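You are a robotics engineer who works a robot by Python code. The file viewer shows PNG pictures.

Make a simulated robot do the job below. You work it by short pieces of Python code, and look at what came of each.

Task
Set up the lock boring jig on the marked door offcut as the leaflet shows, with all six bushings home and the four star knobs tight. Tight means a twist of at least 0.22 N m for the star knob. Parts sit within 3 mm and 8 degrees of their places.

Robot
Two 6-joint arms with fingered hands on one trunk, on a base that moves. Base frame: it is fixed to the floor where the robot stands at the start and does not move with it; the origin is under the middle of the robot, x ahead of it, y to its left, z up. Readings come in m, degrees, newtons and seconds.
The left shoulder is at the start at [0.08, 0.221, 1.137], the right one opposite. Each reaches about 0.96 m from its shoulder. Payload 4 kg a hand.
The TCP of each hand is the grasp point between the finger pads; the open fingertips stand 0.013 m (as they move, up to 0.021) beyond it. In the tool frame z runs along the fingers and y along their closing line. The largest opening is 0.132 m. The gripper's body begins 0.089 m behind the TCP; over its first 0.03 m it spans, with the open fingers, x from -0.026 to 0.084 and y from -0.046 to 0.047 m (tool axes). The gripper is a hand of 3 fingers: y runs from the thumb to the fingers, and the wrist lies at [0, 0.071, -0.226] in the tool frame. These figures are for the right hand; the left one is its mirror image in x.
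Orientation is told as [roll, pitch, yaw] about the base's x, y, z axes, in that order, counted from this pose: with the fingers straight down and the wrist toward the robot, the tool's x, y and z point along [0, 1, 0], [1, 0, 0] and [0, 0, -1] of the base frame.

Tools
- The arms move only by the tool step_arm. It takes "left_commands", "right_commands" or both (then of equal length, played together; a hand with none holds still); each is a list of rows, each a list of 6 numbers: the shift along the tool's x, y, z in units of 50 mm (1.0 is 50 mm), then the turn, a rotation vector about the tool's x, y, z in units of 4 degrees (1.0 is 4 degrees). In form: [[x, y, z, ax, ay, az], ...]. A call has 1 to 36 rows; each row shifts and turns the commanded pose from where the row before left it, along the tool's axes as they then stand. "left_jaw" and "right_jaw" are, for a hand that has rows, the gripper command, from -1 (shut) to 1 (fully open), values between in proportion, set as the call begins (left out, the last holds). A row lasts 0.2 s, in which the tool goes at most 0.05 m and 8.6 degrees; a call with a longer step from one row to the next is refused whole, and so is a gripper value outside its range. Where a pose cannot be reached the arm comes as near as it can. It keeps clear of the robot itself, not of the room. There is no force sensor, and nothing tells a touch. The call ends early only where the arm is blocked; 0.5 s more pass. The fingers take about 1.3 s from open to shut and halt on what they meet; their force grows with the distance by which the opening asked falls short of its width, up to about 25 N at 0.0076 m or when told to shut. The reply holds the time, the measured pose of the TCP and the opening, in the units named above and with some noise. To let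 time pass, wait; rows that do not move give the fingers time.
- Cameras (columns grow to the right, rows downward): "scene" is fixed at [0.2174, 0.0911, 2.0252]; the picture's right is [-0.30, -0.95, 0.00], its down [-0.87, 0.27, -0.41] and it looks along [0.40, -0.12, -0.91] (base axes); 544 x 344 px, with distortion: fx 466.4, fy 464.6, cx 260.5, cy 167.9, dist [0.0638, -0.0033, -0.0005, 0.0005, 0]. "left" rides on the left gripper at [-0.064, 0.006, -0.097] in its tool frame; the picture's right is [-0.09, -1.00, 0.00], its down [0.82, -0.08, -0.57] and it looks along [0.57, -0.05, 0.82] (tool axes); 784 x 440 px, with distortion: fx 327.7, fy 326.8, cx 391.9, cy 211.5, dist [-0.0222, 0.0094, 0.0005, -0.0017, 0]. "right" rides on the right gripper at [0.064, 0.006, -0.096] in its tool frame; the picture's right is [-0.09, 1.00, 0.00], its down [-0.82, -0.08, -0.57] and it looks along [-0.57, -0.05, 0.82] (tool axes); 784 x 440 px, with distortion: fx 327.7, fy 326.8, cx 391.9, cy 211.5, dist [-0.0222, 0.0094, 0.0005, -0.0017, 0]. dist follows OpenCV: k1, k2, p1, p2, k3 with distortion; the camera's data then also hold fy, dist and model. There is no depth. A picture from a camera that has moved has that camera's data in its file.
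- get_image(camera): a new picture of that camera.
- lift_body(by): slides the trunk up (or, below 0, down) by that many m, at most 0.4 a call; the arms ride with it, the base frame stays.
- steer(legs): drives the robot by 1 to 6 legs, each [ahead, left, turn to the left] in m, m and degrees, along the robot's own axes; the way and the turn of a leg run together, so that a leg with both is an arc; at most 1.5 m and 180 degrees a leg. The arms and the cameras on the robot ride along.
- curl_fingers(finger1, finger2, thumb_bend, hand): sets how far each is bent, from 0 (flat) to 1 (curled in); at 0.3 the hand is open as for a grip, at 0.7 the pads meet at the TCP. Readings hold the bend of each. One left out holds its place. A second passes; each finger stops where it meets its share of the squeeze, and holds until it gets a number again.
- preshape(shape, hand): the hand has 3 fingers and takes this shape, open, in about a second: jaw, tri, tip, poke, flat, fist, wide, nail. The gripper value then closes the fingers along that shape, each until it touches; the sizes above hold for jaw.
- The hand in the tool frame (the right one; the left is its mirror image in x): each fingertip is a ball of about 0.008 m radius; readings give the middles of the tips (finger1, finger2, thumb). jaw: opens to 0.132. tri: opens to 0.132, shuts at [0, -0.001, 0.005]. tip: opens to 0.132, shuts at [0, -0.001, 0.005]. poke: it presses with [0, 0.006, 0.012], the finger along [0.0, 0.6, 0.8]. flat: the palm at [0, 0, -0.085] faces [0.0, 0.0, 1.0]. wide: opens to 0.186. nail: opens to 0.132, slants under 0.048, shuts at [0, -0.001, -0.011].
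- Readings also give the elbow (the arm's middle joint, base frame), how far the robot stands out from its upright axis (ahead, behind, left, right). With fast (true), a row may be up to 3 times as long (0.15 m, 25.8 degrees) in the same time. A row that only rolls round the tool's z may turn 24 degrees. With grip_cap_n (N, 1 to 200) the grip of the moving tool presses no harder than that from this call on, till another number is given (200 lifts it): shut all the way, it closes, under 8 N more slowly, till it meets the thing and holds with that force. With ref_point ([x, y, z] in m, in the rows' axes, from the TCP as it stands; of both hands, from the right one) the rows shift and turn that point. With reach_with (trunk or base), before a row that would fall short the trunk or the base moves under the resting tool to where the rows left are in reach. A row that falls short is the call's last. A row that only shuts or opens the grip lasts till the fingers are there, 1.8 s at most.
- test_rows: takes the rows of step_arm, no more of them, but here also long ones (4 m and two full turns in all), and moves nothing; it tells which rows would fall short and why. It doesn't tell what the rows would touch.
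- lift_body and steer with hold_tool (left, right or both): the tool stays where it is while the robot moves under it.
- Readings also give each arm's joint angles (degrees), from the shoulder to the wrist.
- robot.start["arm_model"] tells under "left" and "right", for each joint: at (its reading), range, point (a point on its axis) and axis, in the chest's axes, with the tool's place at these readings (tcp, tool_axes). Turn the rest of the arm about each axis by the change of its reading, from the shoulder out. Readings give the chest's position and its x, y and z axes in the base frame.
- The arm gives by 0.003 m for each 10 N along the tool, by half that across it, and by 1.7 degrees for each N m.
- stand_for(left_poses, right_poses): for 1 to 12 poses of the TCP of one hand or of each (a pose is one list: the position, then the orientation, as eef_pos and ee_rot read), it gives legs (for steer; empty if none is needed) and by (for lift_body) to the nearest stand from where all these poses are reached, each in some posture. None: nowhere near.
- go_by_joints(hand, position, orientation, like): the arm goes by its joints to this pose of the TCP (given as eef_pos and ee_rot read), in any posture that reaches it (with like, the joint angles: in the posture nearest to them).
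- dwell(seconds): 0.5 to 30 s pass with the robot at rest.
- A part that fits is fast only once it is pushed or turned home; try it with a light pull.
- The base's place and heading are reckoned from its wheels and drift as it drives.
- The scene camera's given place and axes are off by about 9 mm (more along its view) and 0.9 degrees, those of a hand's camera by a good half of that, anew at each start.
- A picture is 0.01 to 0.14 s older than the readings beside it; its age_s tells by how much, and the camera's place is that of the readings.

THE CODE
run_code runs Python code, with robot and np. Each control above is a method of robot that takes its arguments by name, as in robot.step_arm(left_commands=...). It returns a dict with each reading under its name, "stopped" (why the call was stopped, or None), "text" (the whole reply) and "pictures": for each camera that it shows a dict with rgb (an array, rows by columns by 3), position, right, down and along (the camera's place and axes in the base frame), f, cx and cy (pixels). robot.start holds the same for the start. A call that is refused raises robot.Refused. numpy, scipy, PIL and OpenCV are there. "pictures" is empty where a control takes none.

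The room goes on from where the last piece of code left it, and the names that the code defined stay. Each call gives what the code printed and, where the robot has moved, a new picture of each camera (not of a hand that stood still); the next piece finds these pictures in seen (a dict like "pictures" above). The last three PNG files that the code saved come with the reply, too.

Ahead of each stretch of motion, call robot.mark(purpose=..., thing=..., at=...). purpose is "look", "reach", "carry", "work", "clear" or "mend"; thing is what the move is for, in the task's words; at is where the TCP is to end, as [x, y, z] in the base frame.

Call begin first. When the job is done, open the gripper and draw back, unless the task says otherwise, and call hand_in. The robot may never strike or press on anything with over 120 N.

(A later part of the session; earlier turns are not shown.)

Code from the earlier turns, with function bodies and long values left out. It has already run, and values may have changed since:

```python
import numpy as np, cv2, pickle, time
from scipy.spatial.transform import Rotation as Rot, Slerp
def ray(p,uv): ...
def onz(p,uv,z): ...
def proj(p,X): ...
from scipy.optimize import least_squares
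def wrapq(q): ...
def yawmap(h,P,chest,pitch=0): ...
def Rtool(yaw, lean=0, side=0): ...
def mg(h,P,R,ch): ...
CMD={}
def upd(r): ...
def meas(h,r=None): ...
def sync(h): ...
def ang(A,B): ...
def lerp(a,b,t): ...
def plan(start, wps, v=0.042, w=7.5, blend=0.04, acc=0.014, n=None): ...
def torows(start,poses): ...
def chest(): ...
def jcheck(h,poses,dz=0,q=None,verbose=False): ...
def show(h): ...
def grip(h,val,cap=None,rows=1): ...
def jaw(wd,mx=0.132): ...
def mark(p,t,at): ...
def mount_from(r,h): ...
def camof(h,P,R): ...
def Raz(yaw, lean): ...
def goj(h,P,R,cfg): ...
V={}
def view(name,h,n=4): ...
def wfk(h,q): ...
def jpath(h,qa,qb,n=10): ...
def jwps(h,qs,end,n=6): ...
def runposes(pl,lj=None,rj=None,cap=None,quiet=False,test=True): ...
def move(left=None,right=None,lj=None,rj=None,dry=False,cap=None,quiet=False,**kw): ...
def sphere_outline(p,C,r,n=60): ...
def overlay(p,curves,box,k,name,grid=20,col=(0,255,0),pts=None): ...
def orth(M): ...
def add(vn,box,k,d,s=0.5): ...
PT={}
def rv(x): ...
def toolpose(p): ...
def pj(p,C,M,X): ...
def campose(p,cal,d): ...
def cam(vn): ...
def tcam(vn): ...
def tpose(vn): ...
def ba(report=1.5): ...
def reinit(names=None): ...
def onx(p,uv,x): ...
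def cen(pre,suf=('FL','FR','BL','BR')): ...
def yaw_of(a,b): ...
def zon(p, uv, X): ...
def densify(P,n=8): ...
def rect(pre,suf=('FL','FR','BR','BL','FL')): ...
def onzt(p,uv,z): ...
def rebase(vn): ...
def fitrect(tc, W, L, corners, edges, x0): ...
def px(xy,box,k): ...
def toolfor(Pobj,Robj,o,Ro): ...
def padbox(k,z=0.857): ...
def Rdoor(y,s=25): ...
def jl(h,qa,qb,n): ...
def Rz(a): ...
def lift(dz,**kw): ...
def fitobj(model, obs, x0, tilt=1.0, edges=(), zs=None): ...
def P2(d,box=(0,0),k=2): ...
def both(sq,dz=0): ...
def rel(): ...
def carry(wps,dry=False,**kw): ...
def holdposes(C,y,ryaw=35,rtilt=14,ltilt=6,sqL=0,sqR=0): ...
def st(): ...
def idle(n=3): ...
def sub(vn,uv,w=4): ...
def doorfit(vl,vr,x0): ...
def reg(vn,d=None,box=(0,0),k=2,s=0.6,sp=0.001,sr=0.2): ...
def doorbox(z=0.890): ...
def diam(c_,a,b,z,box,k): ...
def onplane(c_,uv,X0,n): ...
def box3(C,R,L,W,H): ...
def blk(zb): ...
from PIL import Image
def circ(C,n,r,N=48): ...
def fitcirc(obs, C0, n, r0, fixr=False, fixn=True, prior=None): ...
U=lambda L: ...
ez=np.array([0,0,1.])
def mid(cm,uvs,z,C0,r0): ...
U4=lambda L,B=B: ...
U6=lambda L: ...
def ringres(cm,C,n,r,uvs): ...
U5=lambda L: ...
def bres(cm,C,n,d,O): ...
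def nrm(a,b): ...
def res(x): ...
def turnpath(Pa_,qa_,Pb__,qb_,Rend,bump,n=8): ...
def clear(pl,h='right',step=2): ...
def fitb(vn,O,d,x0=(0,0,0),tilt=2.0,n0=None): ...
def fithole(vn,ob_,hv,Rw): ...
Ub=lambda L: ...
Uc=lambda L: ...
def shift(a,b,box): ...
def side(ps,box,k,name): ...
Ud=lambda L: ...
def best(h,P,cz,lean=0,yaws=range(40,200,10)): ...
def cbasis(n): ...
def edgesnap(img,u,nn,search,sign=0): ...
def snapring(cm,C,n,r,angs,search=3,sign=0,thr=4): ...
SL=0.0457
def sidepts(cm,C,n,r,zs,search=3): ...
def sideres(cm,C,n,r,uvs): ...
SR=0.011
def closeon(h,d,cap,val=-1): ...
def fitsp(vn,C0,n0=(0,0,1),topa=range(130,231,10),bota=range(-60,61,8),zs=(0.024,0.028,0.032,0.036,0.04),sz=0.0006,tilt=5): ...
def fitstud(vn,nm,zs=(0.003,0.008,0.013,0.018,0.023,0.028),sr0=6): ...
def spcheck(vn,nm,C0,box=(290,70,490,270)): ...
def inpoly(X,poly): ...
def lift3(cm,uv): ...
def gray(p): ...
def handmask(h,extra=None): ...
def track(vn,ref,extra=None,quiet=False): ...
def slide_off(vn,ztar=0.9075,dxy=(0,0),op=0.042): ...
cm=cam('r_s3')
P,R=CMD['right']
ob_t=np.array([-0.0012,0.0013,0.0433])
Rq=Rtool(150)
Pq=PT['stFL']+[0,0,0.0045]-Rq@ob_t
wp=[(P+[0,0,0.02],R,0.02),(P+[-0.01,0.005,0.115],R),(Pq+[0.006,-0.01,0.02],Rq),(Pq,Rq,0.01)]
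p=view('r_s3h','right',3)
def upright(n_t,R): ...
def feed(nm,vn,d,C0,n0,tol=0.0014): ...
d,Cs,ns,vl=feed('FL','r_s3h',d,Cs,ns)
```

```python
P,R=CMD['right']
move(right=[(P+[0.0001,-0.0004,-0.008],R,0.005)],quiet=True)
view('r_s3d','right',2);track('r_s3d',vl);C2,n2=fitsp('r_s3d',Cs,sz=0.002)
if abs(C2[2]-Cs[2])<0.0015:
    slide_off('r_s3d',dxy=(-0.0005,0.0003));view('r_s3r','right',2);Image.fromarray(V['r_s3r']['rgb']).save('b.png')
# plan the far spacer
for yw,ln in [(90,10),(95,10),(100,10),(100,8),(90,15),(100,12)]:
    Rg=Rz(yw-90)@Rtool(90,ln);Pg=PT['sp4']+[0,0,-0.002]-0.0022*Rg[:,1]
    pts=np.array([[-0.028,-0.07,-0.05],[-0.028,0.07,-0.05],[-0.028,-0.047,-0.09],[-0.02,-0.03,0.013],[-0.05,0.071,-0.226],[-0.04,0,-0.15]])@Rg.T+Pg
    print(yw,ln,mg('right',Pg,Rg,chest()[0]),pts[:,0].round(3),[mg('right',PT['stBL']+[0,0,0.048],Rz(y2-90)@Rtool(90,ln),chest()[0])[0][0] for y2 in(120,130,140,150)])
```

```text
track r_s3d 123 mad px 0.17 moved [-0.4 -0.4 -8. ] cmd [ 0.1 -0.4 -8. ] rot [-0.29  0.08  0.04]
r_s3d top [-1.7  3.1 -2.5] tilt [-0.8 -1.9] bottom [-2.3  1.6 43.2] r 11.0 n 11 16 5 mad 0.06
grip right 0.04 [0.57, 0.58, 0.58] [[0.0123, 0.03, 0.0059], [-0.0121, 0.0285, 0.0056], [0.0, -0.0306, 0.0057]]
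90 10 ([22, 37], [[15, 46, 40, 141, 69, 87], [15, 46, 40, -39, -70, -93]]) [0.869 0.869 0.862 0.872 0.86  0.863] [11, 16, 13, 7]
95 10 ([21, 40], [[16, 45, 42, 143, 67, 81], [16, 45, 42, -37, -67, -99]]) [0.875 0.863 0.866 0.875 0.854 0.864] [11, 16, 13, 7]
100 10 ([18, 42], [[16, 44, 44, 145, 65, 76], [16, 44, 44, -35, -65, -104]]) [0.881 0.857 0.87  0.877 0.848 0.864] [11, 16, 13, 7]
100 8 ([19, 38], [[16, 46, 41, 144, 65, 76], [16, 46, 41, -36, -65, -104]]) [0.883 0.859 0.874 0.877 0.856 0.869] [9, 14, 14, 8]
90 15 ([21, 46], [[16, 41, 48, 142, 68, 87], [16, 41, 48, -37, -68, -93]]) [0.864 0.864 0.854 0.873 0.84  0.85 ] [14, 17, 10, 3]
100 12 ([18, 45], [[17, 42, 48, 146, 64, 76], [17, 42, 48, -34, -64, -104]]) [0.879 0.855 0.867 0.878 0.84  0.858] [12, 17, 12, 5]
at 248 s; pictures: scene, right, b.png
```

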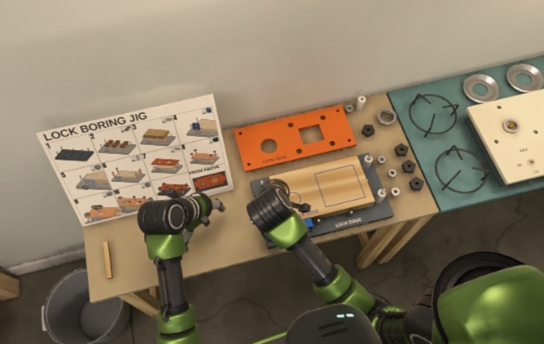

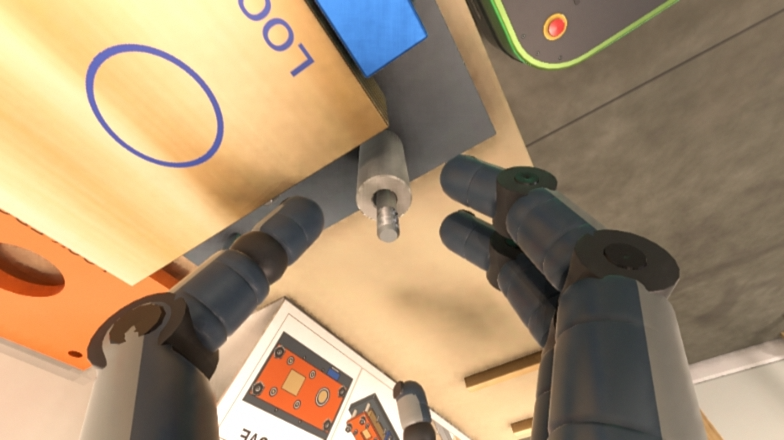

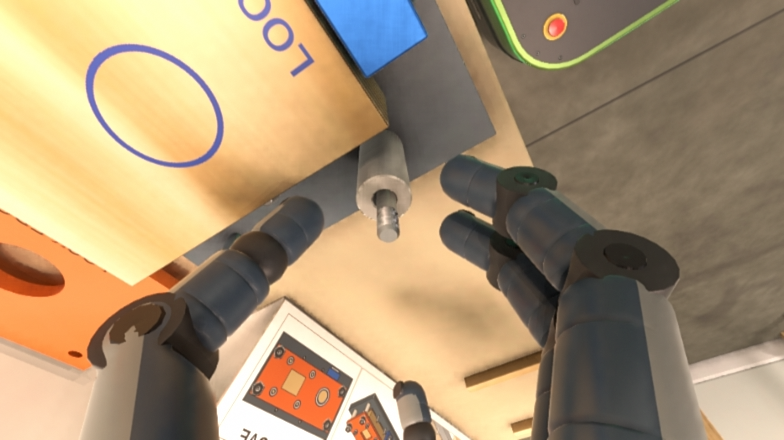

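```python
rebase('r_s3d');CMD['right']=(V['r_s3r']['cmd'][0]-V['r_s3d']['cmd'][0]+CMD['right'][0],CMD['right'][1])
P,R=CMD['right']
Rg=Rz(-3)@Rtool(90,12);Pg=PT['sp4']+[0,0,-0.0075]-0.005*Rg[:,2]-0.0022*Rg[:,1]
Ph=Pg+[-0.004,0,0.026]
wp=[(P+[0,0,0.045],R),(np.array([0.80,-0.385,0.945]),Rz(5)@Rg),(Ph,Rg,0.02)]
move(right=wp,blend=0.03,dry=True)
mark('reach','spacer',Pg)
move(right=wp,blend=0.03)
p=view('r_s4','right',3)
Tp,TR=tpose('r_s4');C0=TR.T@(PT['sp4']-Tp);Cs,ns=fitsp('r_s4',C0,TR.T@-ez,topa=range(100,261,10),tilt=60);print(C0,Tp+TR@Cs,PT['sp4'])
overlay(tcam('r_s4'),[circ(Cs,ns,SR),circ(Cs+SL*ns,ns,SR)],(290,90,490,270),4,'a.png',10)
```

```text
right rows 17 margin,step,q (np.float64(13.9), np.float64(7.8), array([ 15.4,  43. ,   0. ,  49.9, 142.1,  75.3,  86.1]))
every row is in reach
right fingertips at the last pose, as now bent (base frame): [[0.837, -0.391, 0.879], [0.861, -0.394, 0.885], [0.846, -0.451, 0.882]]
right t 252.2 P [ 0.8482 -0.4215  0.887 ] rpy [-11.7, -0.9, 87.3] w 0.0402 err mm [ 3.2 -0.1 -3.8] deg [0.9 0.3 0.3] q [15.6, 43.1, 0.0, 49.8, 143.1, 75.0, 85.6] chest [0.1215, 0.0387, 1.3793]
r_s4 top [ 1.7  1.  19.6] tilt [11.6 -0.9] bottom [10.7  0.3 64.4] r 11.01 n 14 16 10 mad 0.12
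[0.0025 0.0022 0.0197] [ 0.8509 -0.4205  0.8677] [ 0.8502 -0.4192  0.8674]
at 252 s; pictures: scene, right, a.png
```

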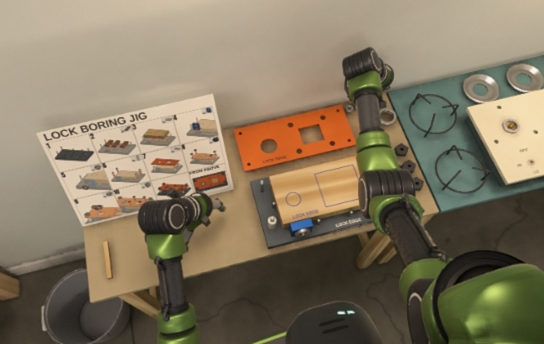

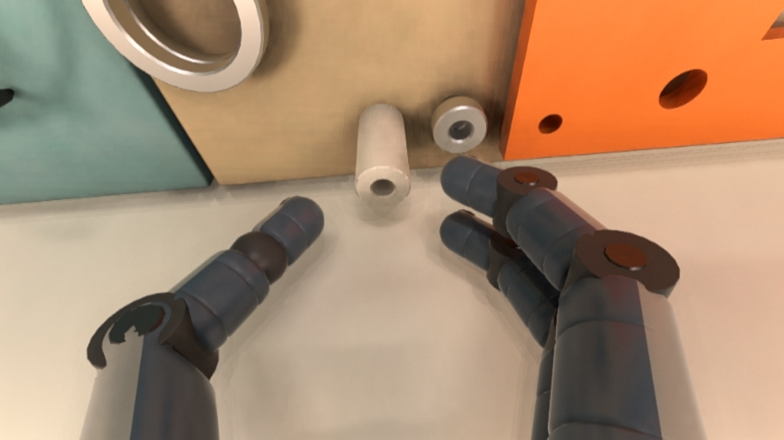

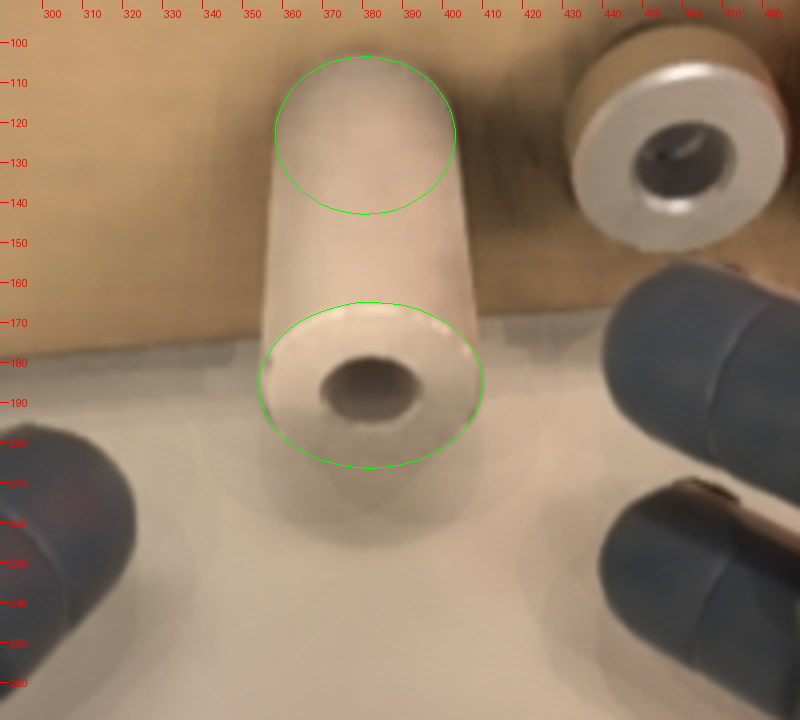

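```python
P,R=CMD['right'];dt=Cs+0.0075*ns-np.array([-0.001,0.0022,0.005])
move(right=[(P+TR@dt,R,0.012)],quiet=True)
grip('right',-1,8)
p=view('r_s4g','right',2);Cs,ns=fitsp('r_s4g',Cs-dt,ns,tilt=60,sz=0.001)
P,R=CMD['right'];TR=tpose('r_s4g')[1]
ob_t=Cs+SL*ns
Rq=Rz(45)@Rg;Rq=upright(ns,Rq)@Rq
Pq=PT['stBL']+[0,0,0.005]-Rq@ob_t
wp=[(P+[-0.002,0,0.02],R,0.02),(P+[-0.03,0.005,0.115],R),(Pq+[0.006,-0.01,0.02],Rq),(Pq,Rq,0.01)]
move(right=wp,blend=0.03,dry=True)
overlay(tcam('r_s4g'),[circ(Cs,ns,SR),circ(Cs+SL*ns,ns,SR)],(290,90,490,270),4,'a.png',10)
```

```text
grip right 0.0117 [0.66, 0.64, 0.67] [[0.012, 0.0137, 0.0068], [-0.0112, 0.0167, 0.0046], [0.0001, -0.0141, 0.0039]]
r_s4g top [-2.9  4.1 -2.3] tilt [10.7 -2.4] bottom [ 5.5  2.3 42.6] r 10.99 n 10 16 6 mad 0.08
right rows 16 margin,step,q (np.float64(15.0), np.float64(8.8), array([-20.2,  13.4,   0. , 110.9, 148.5,  98.3,  60.2]))
every row is in reach
right fingertips at the last pose, as now bent (base frame): [[0.654, -0.051, 0.953], [0.67, -0.033, 0.959], [0.682, -0.064, 0.956]]
at 255 s; pictures: scene, right, a.png
```

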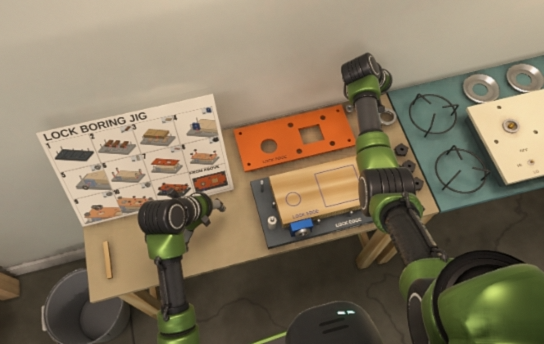

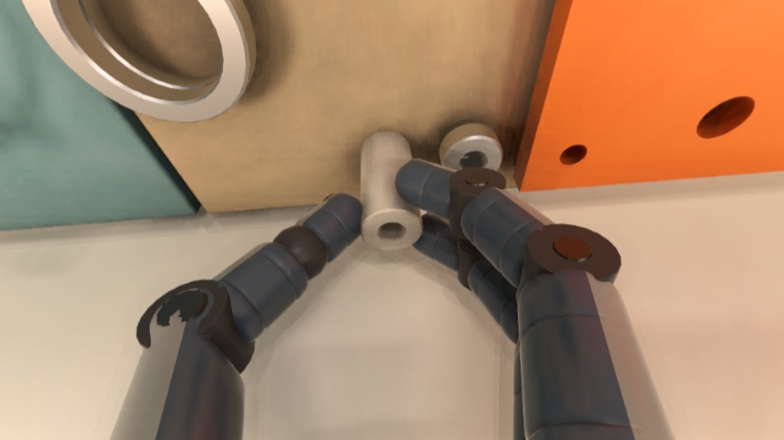

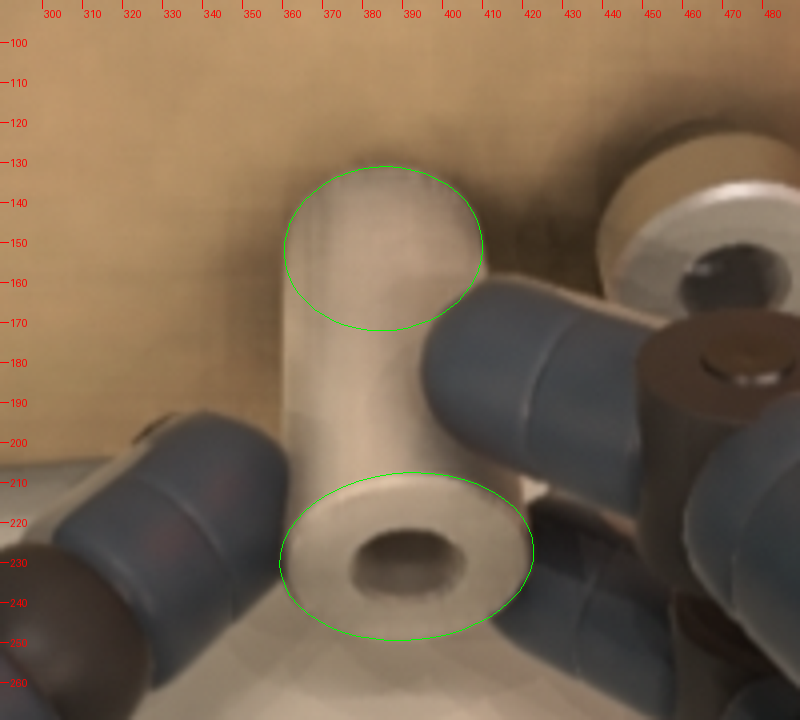

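```python
mark('carry','spacer',Pq)
move(right=wp,blend=0.03)
p=view('r_s4h','right',3)
def spcheck(vn,nm,C0,box=(290,70,490,270),n0=None):
    C,n=fitsp(vn,C0,ns if n0 is None else n0,tilt=60);Bs,top,up=fitstud(vn,nm);TR=tpose(vn)[1]
    d=TR@(top-(C+SL*n));print('stud tip - bore (world mm)',(d*1000).round(1),'axis world',(TR@n).round(3))
    overlay(tcam(vn),[circ(C,n,SR),circ(C+SL*n,n,SR),circ(Bs,up,.004),circ(top,up,.004),circ(C+SL*n,n,.0047)],box,5,'a.png',10);return d,C,n
Image.fromarray(p['rgb']).resize((1568,880),Image.LANCZOS).save('b.png')
d,Cs,ns=spcheck('r_s4h','BL',Cs,box=(290,50,490,260))
```

```text
right t 259.4 P [ 0.6719 -0.0566  0.9597] rpy [-11.0, -2.8, 132.3] w 0.0131 err mm [ 0.1 -2.7 -0.9] deg [ 0.6 -0.   0.3] q [-19.3, 12.8, 0.0, 111.8, 149.7, 97.8, 59.7] chest [0.1202, 0.039, 1.3792]
r_s4h top [-4.2  4.1 -2.1] tilt [10.3 -2.1] bottom [ 4.   2.5 42.8] r 10.87 n 11 16 6 mad 0.12
stud BL shift [1.1 1. ] r 3.19 top in tool [ 6.6  2.6 46.9] 11 11 mad 0.23
stud tip - bore (world mm) [-1.5 -1.  -4.5] axis world [ 0.001  0.019 -1.   ]
at 259 s; pictures: scene, right, b.png, a.png
```

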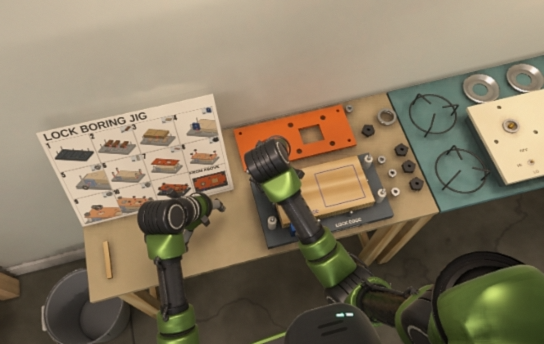

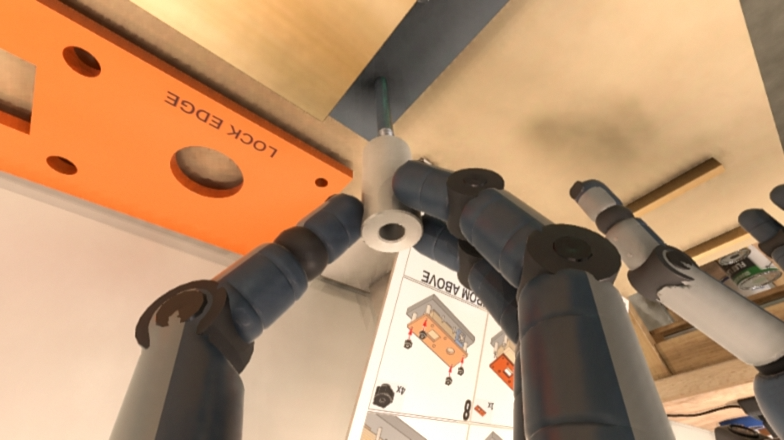

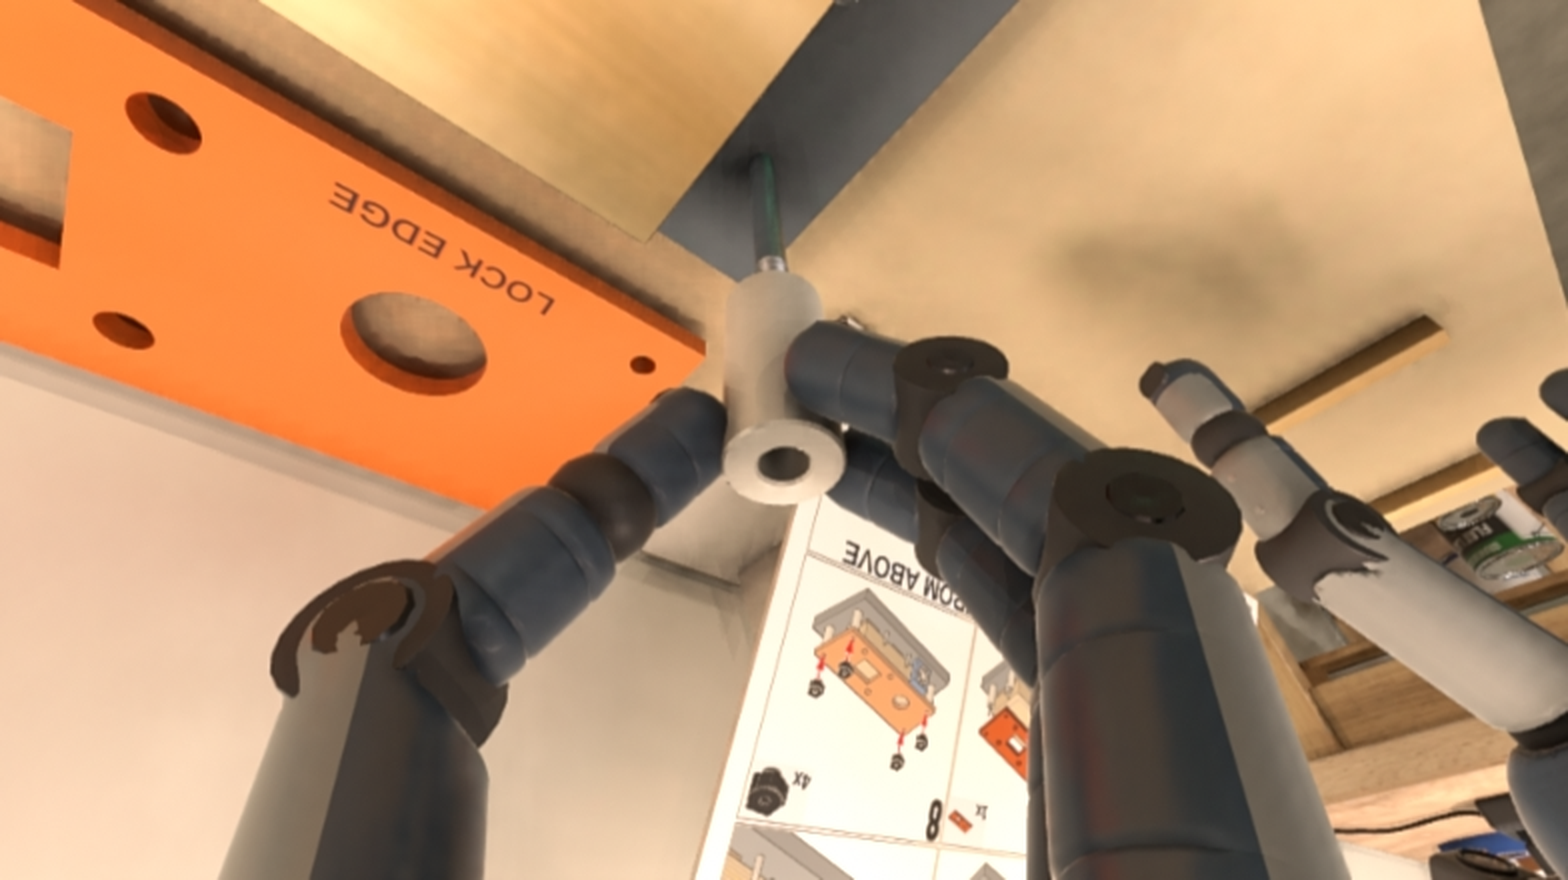

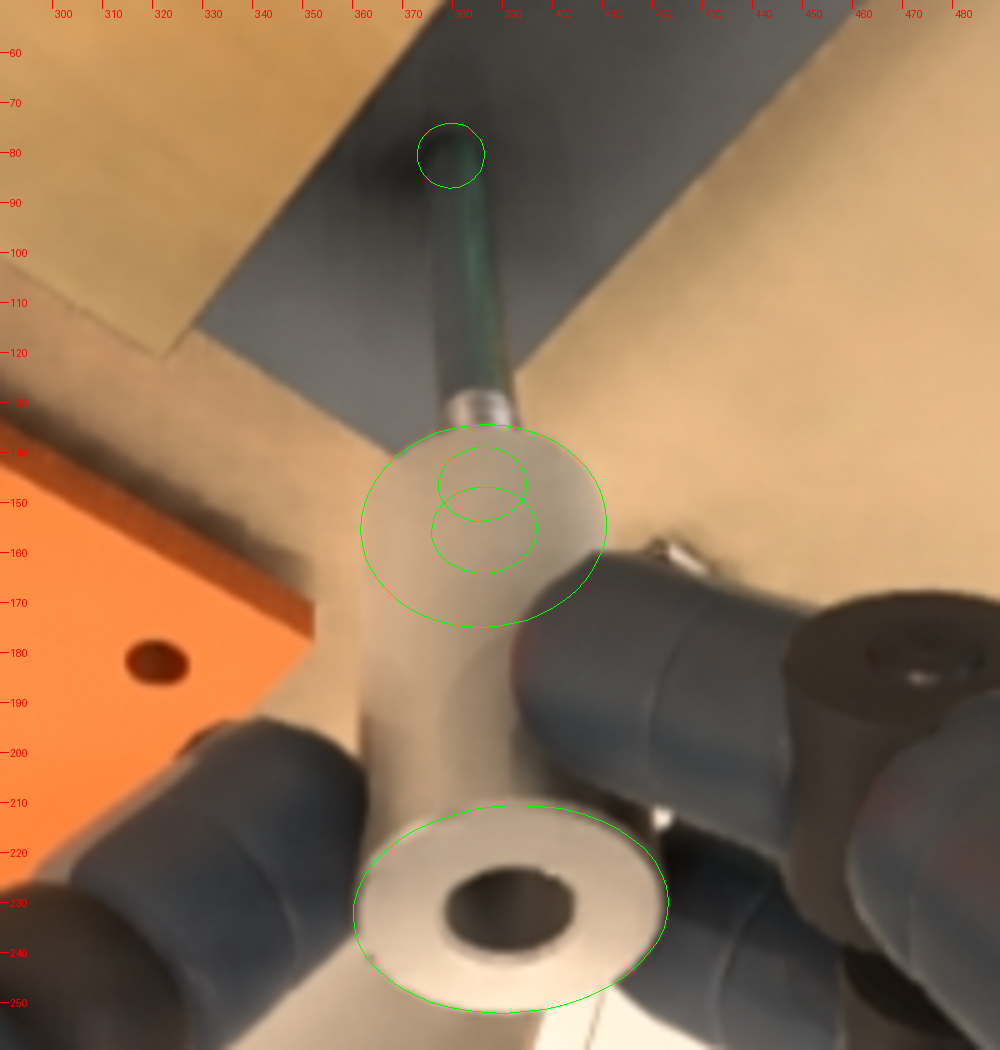

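```python
reg('r_s4h',{'cFL':(642.5,365),'sFL':(163,123),'sBL':(123,330),'qFL':(72,131),'qBL':(59,267),'oFL':(705,355)},s=0.6)
# thread start height from earlier side views
for vn,nm,u in [('r_ei3','stFL',(457/2-.5,222/2-.5)),('r_ei2','stFL',(480/2-.5,198/2-.5)),('r_s2','stBR',(711,128))]:
    c_=cam(vn);dd=ray(c_,np.array(u))[0];o=c_['position'];X=PT[nm];hh=dd[:2]/np.linalg.norm(dd[:2]);t=((X[:2]-o[:2])@hh-0.004)/np.linalg.norm(dd[:2]);print(vn,(o+t*dd).round(4))
cm=cam('r_s4h');Tp,TR=tpose('r_s4h');X=PT['stBL']
print('pred d',((X-(Tp+TR@(Cs+SL*ns)))*1000).round(1))
overlay(cm,[circ(X*[1,1,0]+[0,0,z],ez,0.004) for z in(0.8447,0.899,0.913)],(355,60,415,160),10,'a.png',10)
```

```text
reg r_s4h [-0.4  0.8  0.7] [0.02 0.01 0.05] {'qFL': [-1.2, -0.5]}
r_ei3 [ 0.5642 -0.0457  0.9016]
r_ei2 [ 0.564  -0.0453  0.9021]
r_s2 [ 0.6546 -0.3537  0.9038]
pred d [-1.  -0.3 -5.3]
at 259 s; pictures: a.png
```

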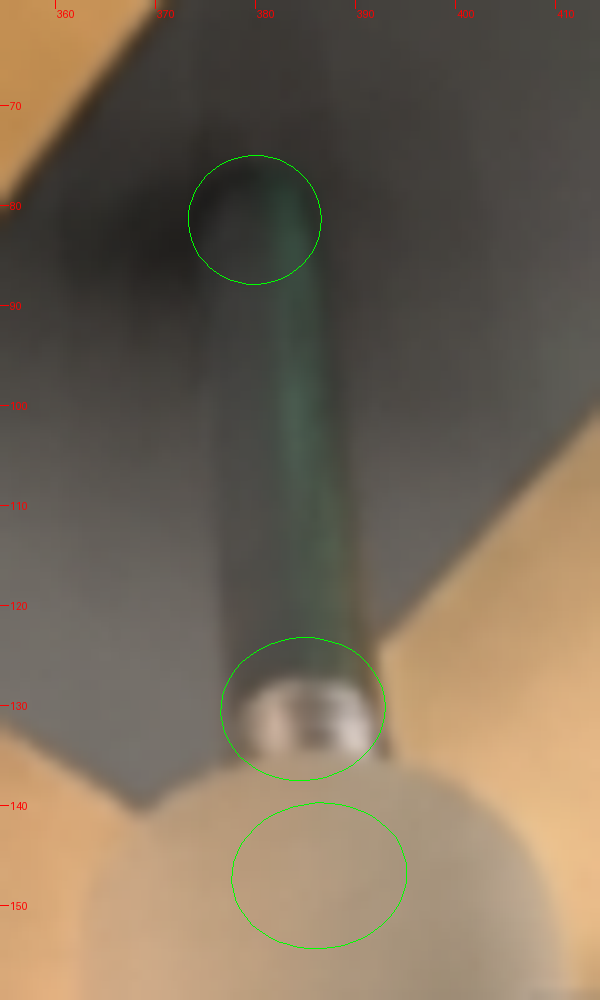

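```python
def fitstud(vn,nm,**k):
    Tp,TR=tpose(vn);up=TR.T@ez;top=TR.T@(PT['st'+nm]-Tp);return top-0.0683*up,top,up
d,Cs,ns=spcheck('r_s4h','BL',Cs,box=(290,50,490,260))
d,Cs,ns,vl=feed('BL','r_s4h',d,Cs,ns)
```

```text
r_s4h top [-4.3  4.1 -2. ] tilt [10.5 -2.1] bottom [ 3.9  2.5 42.9] r 10.87 n 11 16 6 mad 0.12
stud tip - bore (world mm) [-1.  -0.3 -5.2] axis world [-0.     0.018 -1.   ]
track r_s4hb 88 mad px 0.15 moved [-1.3  0.5 -3. ] cmd [-1.  -0.3 -2.6] rot [ 0.09 -0.11 -0.02]
r_s4hb top [-4.5  4.  -1.9] tilt [11.1 -2. ] bottom [ 4.1  2.4 43. ] r 10.79 n 11 16 5 mad 0.22
stud tip - bore (world mm) [ 0.3 -0.7 -2.1] axis world [-0.007  0.014 -1.   ]
track r_s4hc 91 mad px 0.2 moved [ 0.5 -1.5 -3.8] cmd [ 0.3 -0.7 -5.1] rot [0.15 0.07 0.07]
r_s4hc top [-4.3  3.2 -1.8] tilt [10.1 -0.1] bottom [ 3.7  3.1 43.2] r 10.91 n 11 16 6 mad 0.11
stud tip - bore (world mm) [ 0.  -0.2  1.8] axis world [-0.019  0.051 -0.999]
at 262 s; pictures: scene, right, a.png
```

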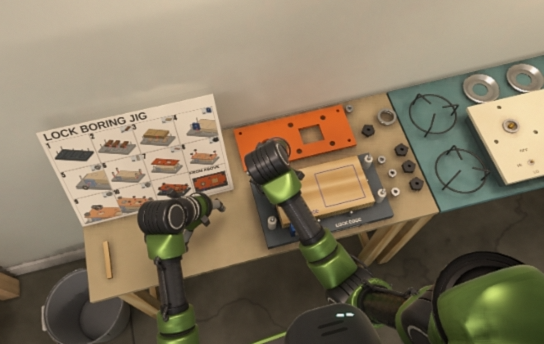

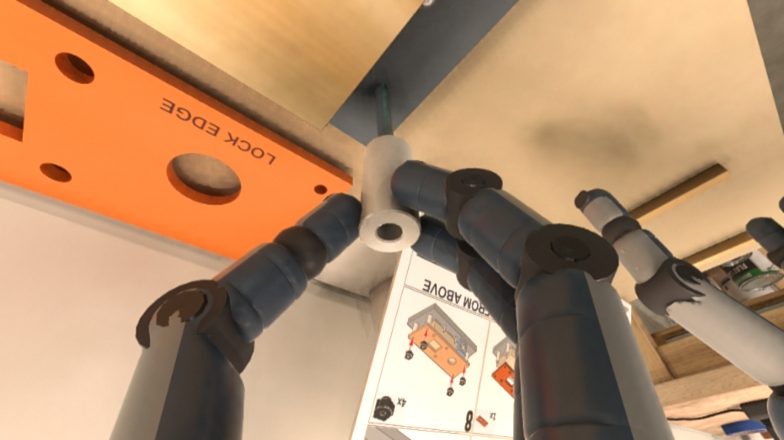

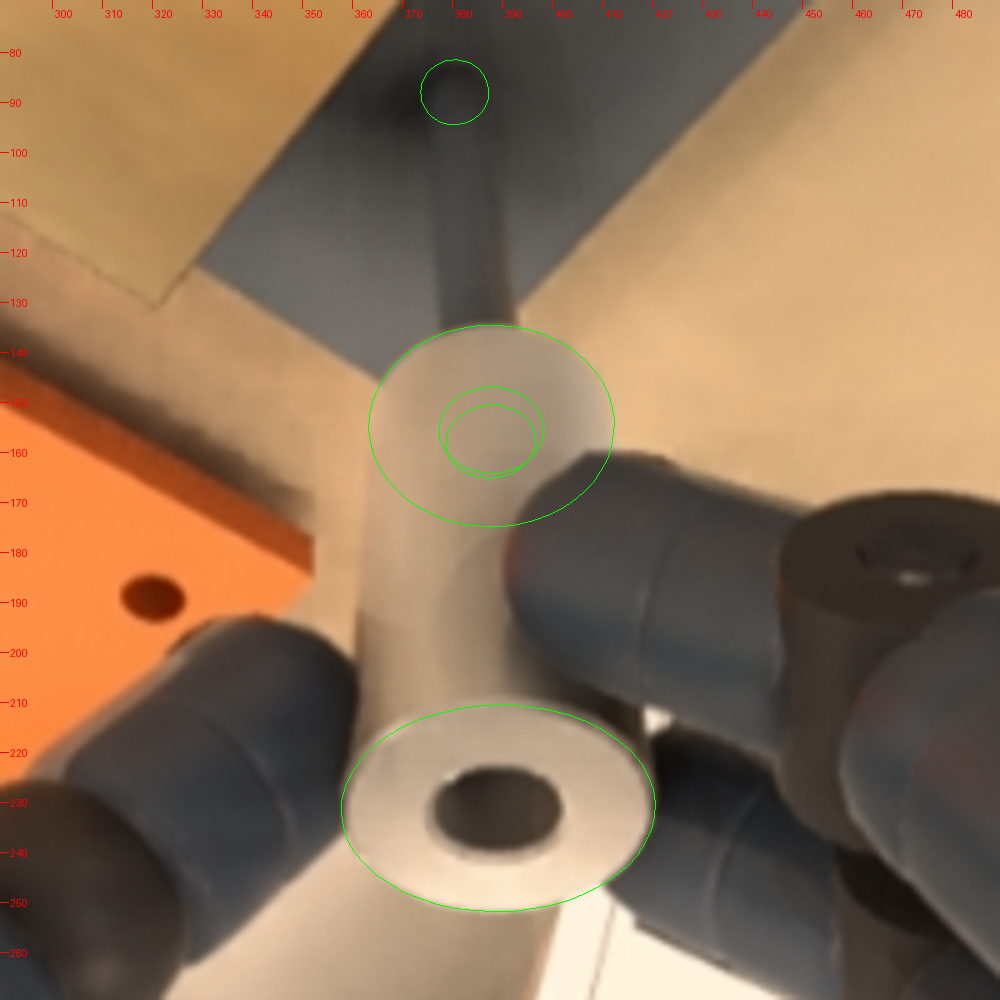

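```python
P,R=CMD['right']
runposes({'right':[(P+np.array(x)/1000,R) for x in[(-0.3,0.8,0),(-0.5,1.4,-0.6),(-0.5,1.6,-1.8),(-0.5,1.6,-3)]]},quiet=True)
view('r_s4d','right',3);track('r_s4d',vl);d,Cs,ns=spcheck('r_s4d','BL',Cs)
```

```text
track r_s4d 80 mad px 0.15 moved [-0.2  1.3 -3. ] cmd [-0.5  1.6 -3. ] rot [ 0.01  0.08 -0.01]
r_s4d top [-5.1  3.3 -1.6] tilt [13.4 -0.9] bottom [ 5.3  2.6 42.9] r 10.7 n 11 16 6 mad 0.12
stud tip - bore (world mm) [1.1 0.1 4.7] axis world [-0.051  0.005 -0.999]
at 263 s; pictures: scene, right, a.png
```

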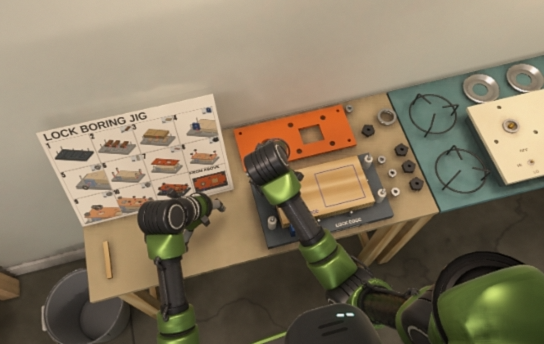

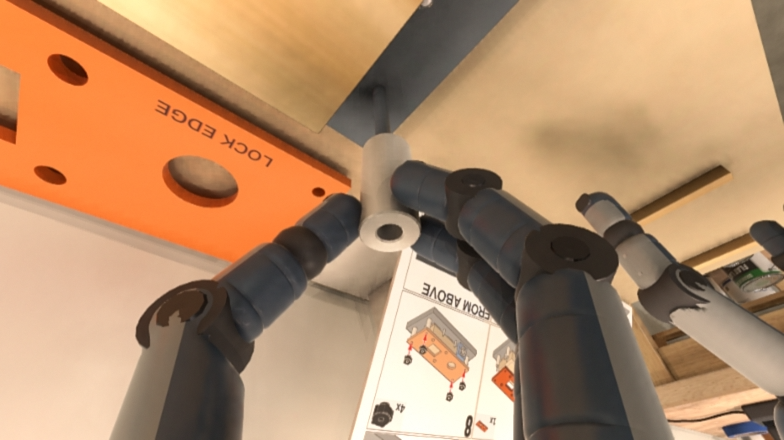

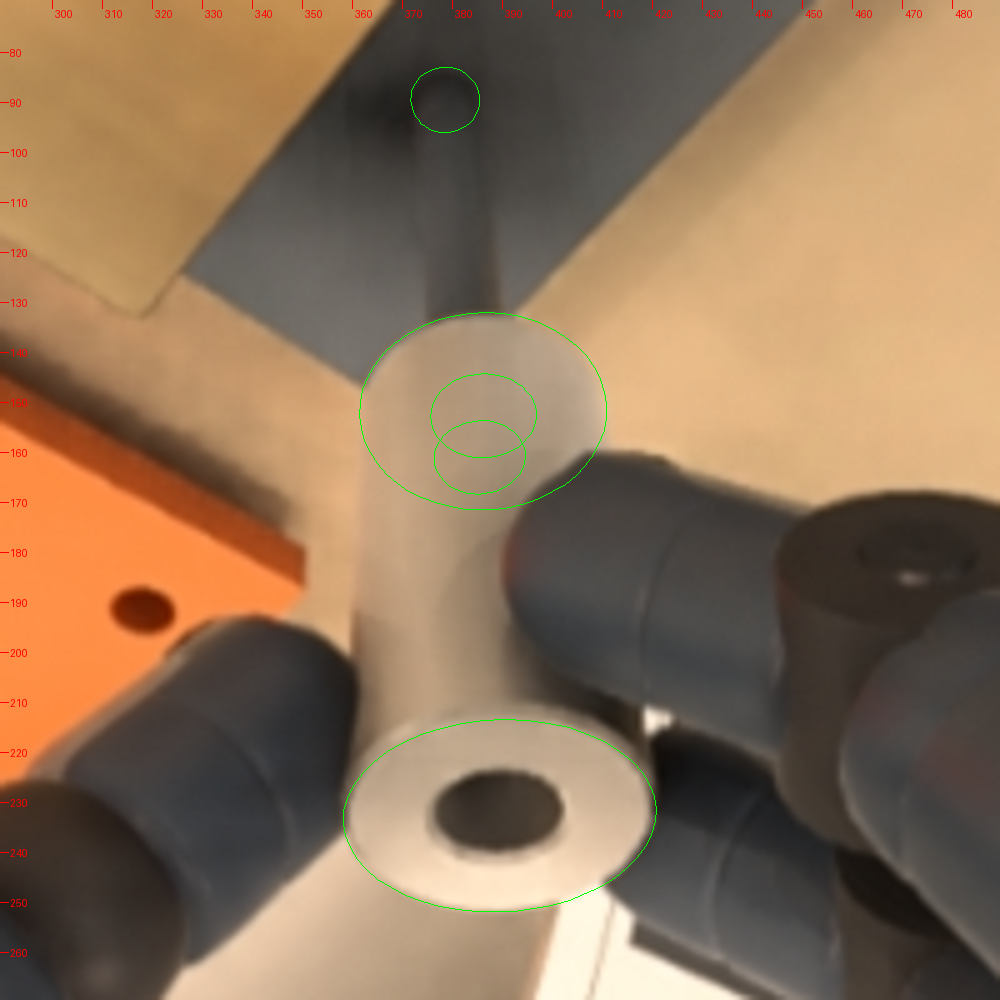

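```python
P,R=CMD['right']
move(right=[(P+[-0.001,0.0002,-0.008],R,0.005)],quiet=True)
view('r_s4e','right',2);track('r_s4e','r_s4d');C2,n2=fitsp('r_s4e',Cs,ns,sz=0.002,tilt=60)
u0=[np.ravel(proj(tcam('r_s4e'),c)) for c in(Cs,C2)];print(u0)
if abs(u0[0][1]-u0[1][1])<2.5:
    slide_off('r_s4e',ztar=0.909,dxy=(-0.0003,0.0003));view('r_s4r','right',2)
```

```text
track r_s4e 76 mad px 0.26 moved [-1.   0.1 -7.6] cmd [-1.   0.2 -8. ] rot [ 0.19 -0.05  0.07]
r_s4e top [-6.1  3.2 -0.5] tilt [13.7 -2.1] bottom [ 4.6  1.5 43.9] r 10.85 n 11 16 6 mad 0.11
[array([389.5355, 234.0304]), array([389.6329, 234.1487])]
grip right 0.0417 [0.58, 0.57, 0.57] [[0.0126, 0.0286, 0.0053], [-0.0122, 0.0294, 0.0053], [-0.0003, -0.0312, 0.0042]]
at 266 s; pictures: scene, right
```

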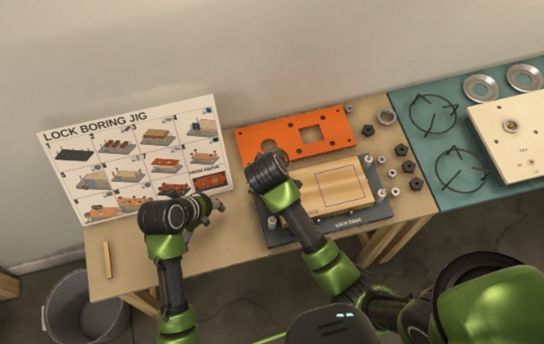

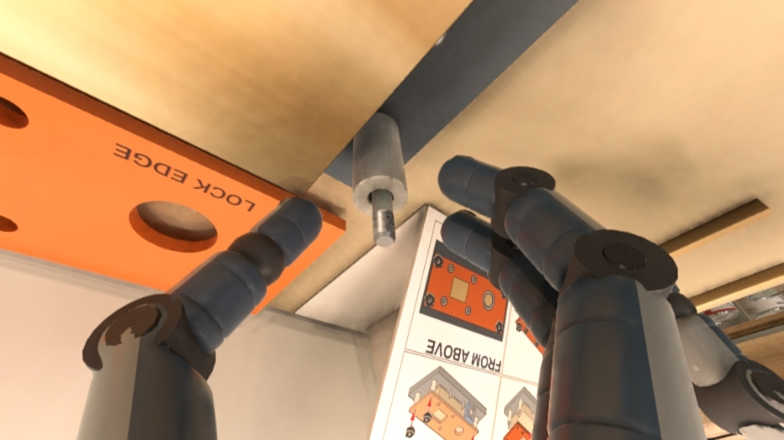

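```python
def autoring(vns,C0,r0,angs=range(0,360,15),srs=(6,3,2),n=ez):
    C,r=np.array(C0,float),r0
    for sr in srs:
        obs=[(cam(v),snapring(cam(v),C,n,r,angs,sr,thr=4)) for v in vns]
        s=least_squares(lambda x:np.concatenate([ringres(c_,np.array([x[0],x[1],C[2]]),n,x[2],u) for c_,u in obs]),[C[0],C[1],r],x_scale=1e-3,loss='cauchy',f_scale=0.4);C[:2]=s.x[:2];r=s.x[2]
    print('ring',C.round(4),'D',round(r*2000,2),'n',len(s.fun),'mad',np.median(np.abs(s.fun)).round(2));return C,r
cm=cam('r_s4h');Cr=np.ravel(onz(cm,np.array([206.5,171.]),0.8423));print(Cr)
Cr,rr=autoring(['r_s4h','r_s3h'],Cr,0.0235)
for k_,vs,r0_ in [('cFL',['r_s4h','r_s3h'],.005),('cBL',['r_s3h'],.005),('sFL',['r_s4h'],.0075),('sBL',['r_s4h'],.0075),('cFR',['r_s3','r_eb'],.005),('sFR',['r_s3'],.0075)]:
    print(k_,PT[k_].round(4),end=' ');autoring(vs,PT[k_],r0_,srs=(3,2,2))
Rg=Rz(-3.3)@Rtool(90)
print(mg('right',np.array([0.803,-0.176,0.842]),Rg,chest()[0]))
for cz in(1.47,1.5,1.53,1.56): print(cz,[mg('right',np.array([0.607,-0.179,z]),Rg,[0.12,0.039,cz]) for z in(0.90,0.94)])
```

```text
[ 0.7991 -0.1133  0.8423]
ring [ 0.8008 -0.1121  0.8423] D 48.69 n 48 mad 0.16
cFL [ 0.7628 -0.04    0.8424] ring [ 0.763  -0.0397  0.8424] D 9.19 n 48 mad 0.1
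cBL [ 0.8668 -0.0463  0.8423] ring [ 0.8669 -0.0461  0.8423] D 8.89 n 24 mad 0.03
sFL [ 0.757  -0.1899  0.8423] ring [ 0.7572 -0.1899  0.8423] D 16.64 n 24 mad 0.05
sBL [ 0.8471 -0.1955  0.8423] ring [ 0.8474 -0.1952  0.8423] D 16.48 n 24 mad 0.06
cFR [ 0.7452 -0.3397  0.8423] ring [ 0.7452 -0.3396  0.8423] D 9.76 n 48 mad 0.12
sFR [ 0.7509 -0.29    0.8423] ring [ 0.7512 -0.2899  0.8423] D 16.7 n 24 mad 0.12
([20, 20], [[-7, 41, 46, 141, 95, 100], [-7, 41, 46, -39, -95, -80]])
1.47 [([8, 8], [[-10, 6, 94, 139, 107, 94], [-10, 6, 94, -41, -107, -86]]), ([3, 3], [[-10, 7, 100, 138, 111, 89], [-10, 7, 100, -42, -111, -91]])]
1.5 [([12, 12], [[-10, 6, 89, 140, 103, 97], [-10, 6, 89, -40, -103, -83]]), ([7, 7], [[-10, 6, 96, 139, 108, 92], [-10, 6, 96, -41, -108, -88]])]
1.53 [([16, 16], [[-10, 6, 84, 141, 99, 100], [-10, 6, 84, -39, -99, -80]]), ([10, 10], [[-10, 6, 91, 140, 104, 96], [-10, 6, 91, -40, -104, -84]])]
1.56 [([20, 20], [[-10, 7, 78, 141, 95, 104], [-10, 7, 78, -39, -95, -76]]), ([14, 14], [[-10, 6, 86, 141, 100, 99], [-10, 6, 86, -39, -100, -81]])]
at 266 s; pictures: none, as the robot has not moved
```

```python
rebase('r_s4e');CMD['right']=(V['r_s4r']['cmd'][0]-V['r_s4e']['cmd'][0]+CMD['right'][0],CMD['right'][1])
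P,R=CMD['right']
YT_=np.degrees(np.arctan2(*(PT['cFL']+PT['cBL']-PT['cFR']-PT['cBR'])[[1,0]]))-90;print(YT_)
Rg=Rtool(90+YT_);eyT=Rg[:,1]
PgT=Cr-0.059*eyT+[0,0,0.0005]
wp=[(P+[0,0,0.045],R),(PgT+[-0.02,0.01,0.10],Rz(8)@Rg),(PgT+[0,0,0.045],Rg),(PgT+[0,0,0.022],Rg,0.015)]
move(right=wp,blend=0.025,dry=True)
mark('reach','template',PgT)
pl=plan(CMD['right'],wp,blend=0.025)
runposes({'right':pl[:2]},quiet=True) if False else None
move(right=wp,blend=0.025,rj=jaw(0.098))
p=view('r_t0','right',3)
Image.fromarray(p['rgb']).resize((1568,880),Image.LANCZOS).save('a.png')
```

```text
-3.38877004378098
right rows 11 margin,step,q (np.float64(8.5), np.float64(10.9), array([ -7.8,  39.3,   0. ,  53.2, 140.3,  99.1,  97. ]))
every row is in reach
right fingertips at the last pose, as now bent (base frame): [[0.786, -0.142, 0.859], [0.81, -0.142, 0.859], [0.795, -0.201, 0.861]]
right t 268.3 P [ 0.7975 -0.1708  0.865 ] rpy [0.2, 0.5, 86.6] w 0.0991 err mm [0.2 0.2 0.2] deg [-0.5  0.2 -0. ] q [-7.9, 38.6, 0.0, 54.5, 139.8, 99.7, 96.6] chest [0.1215, 0.0398, 1.3807]
at 268 s; pictures: scene, right, a.png
```

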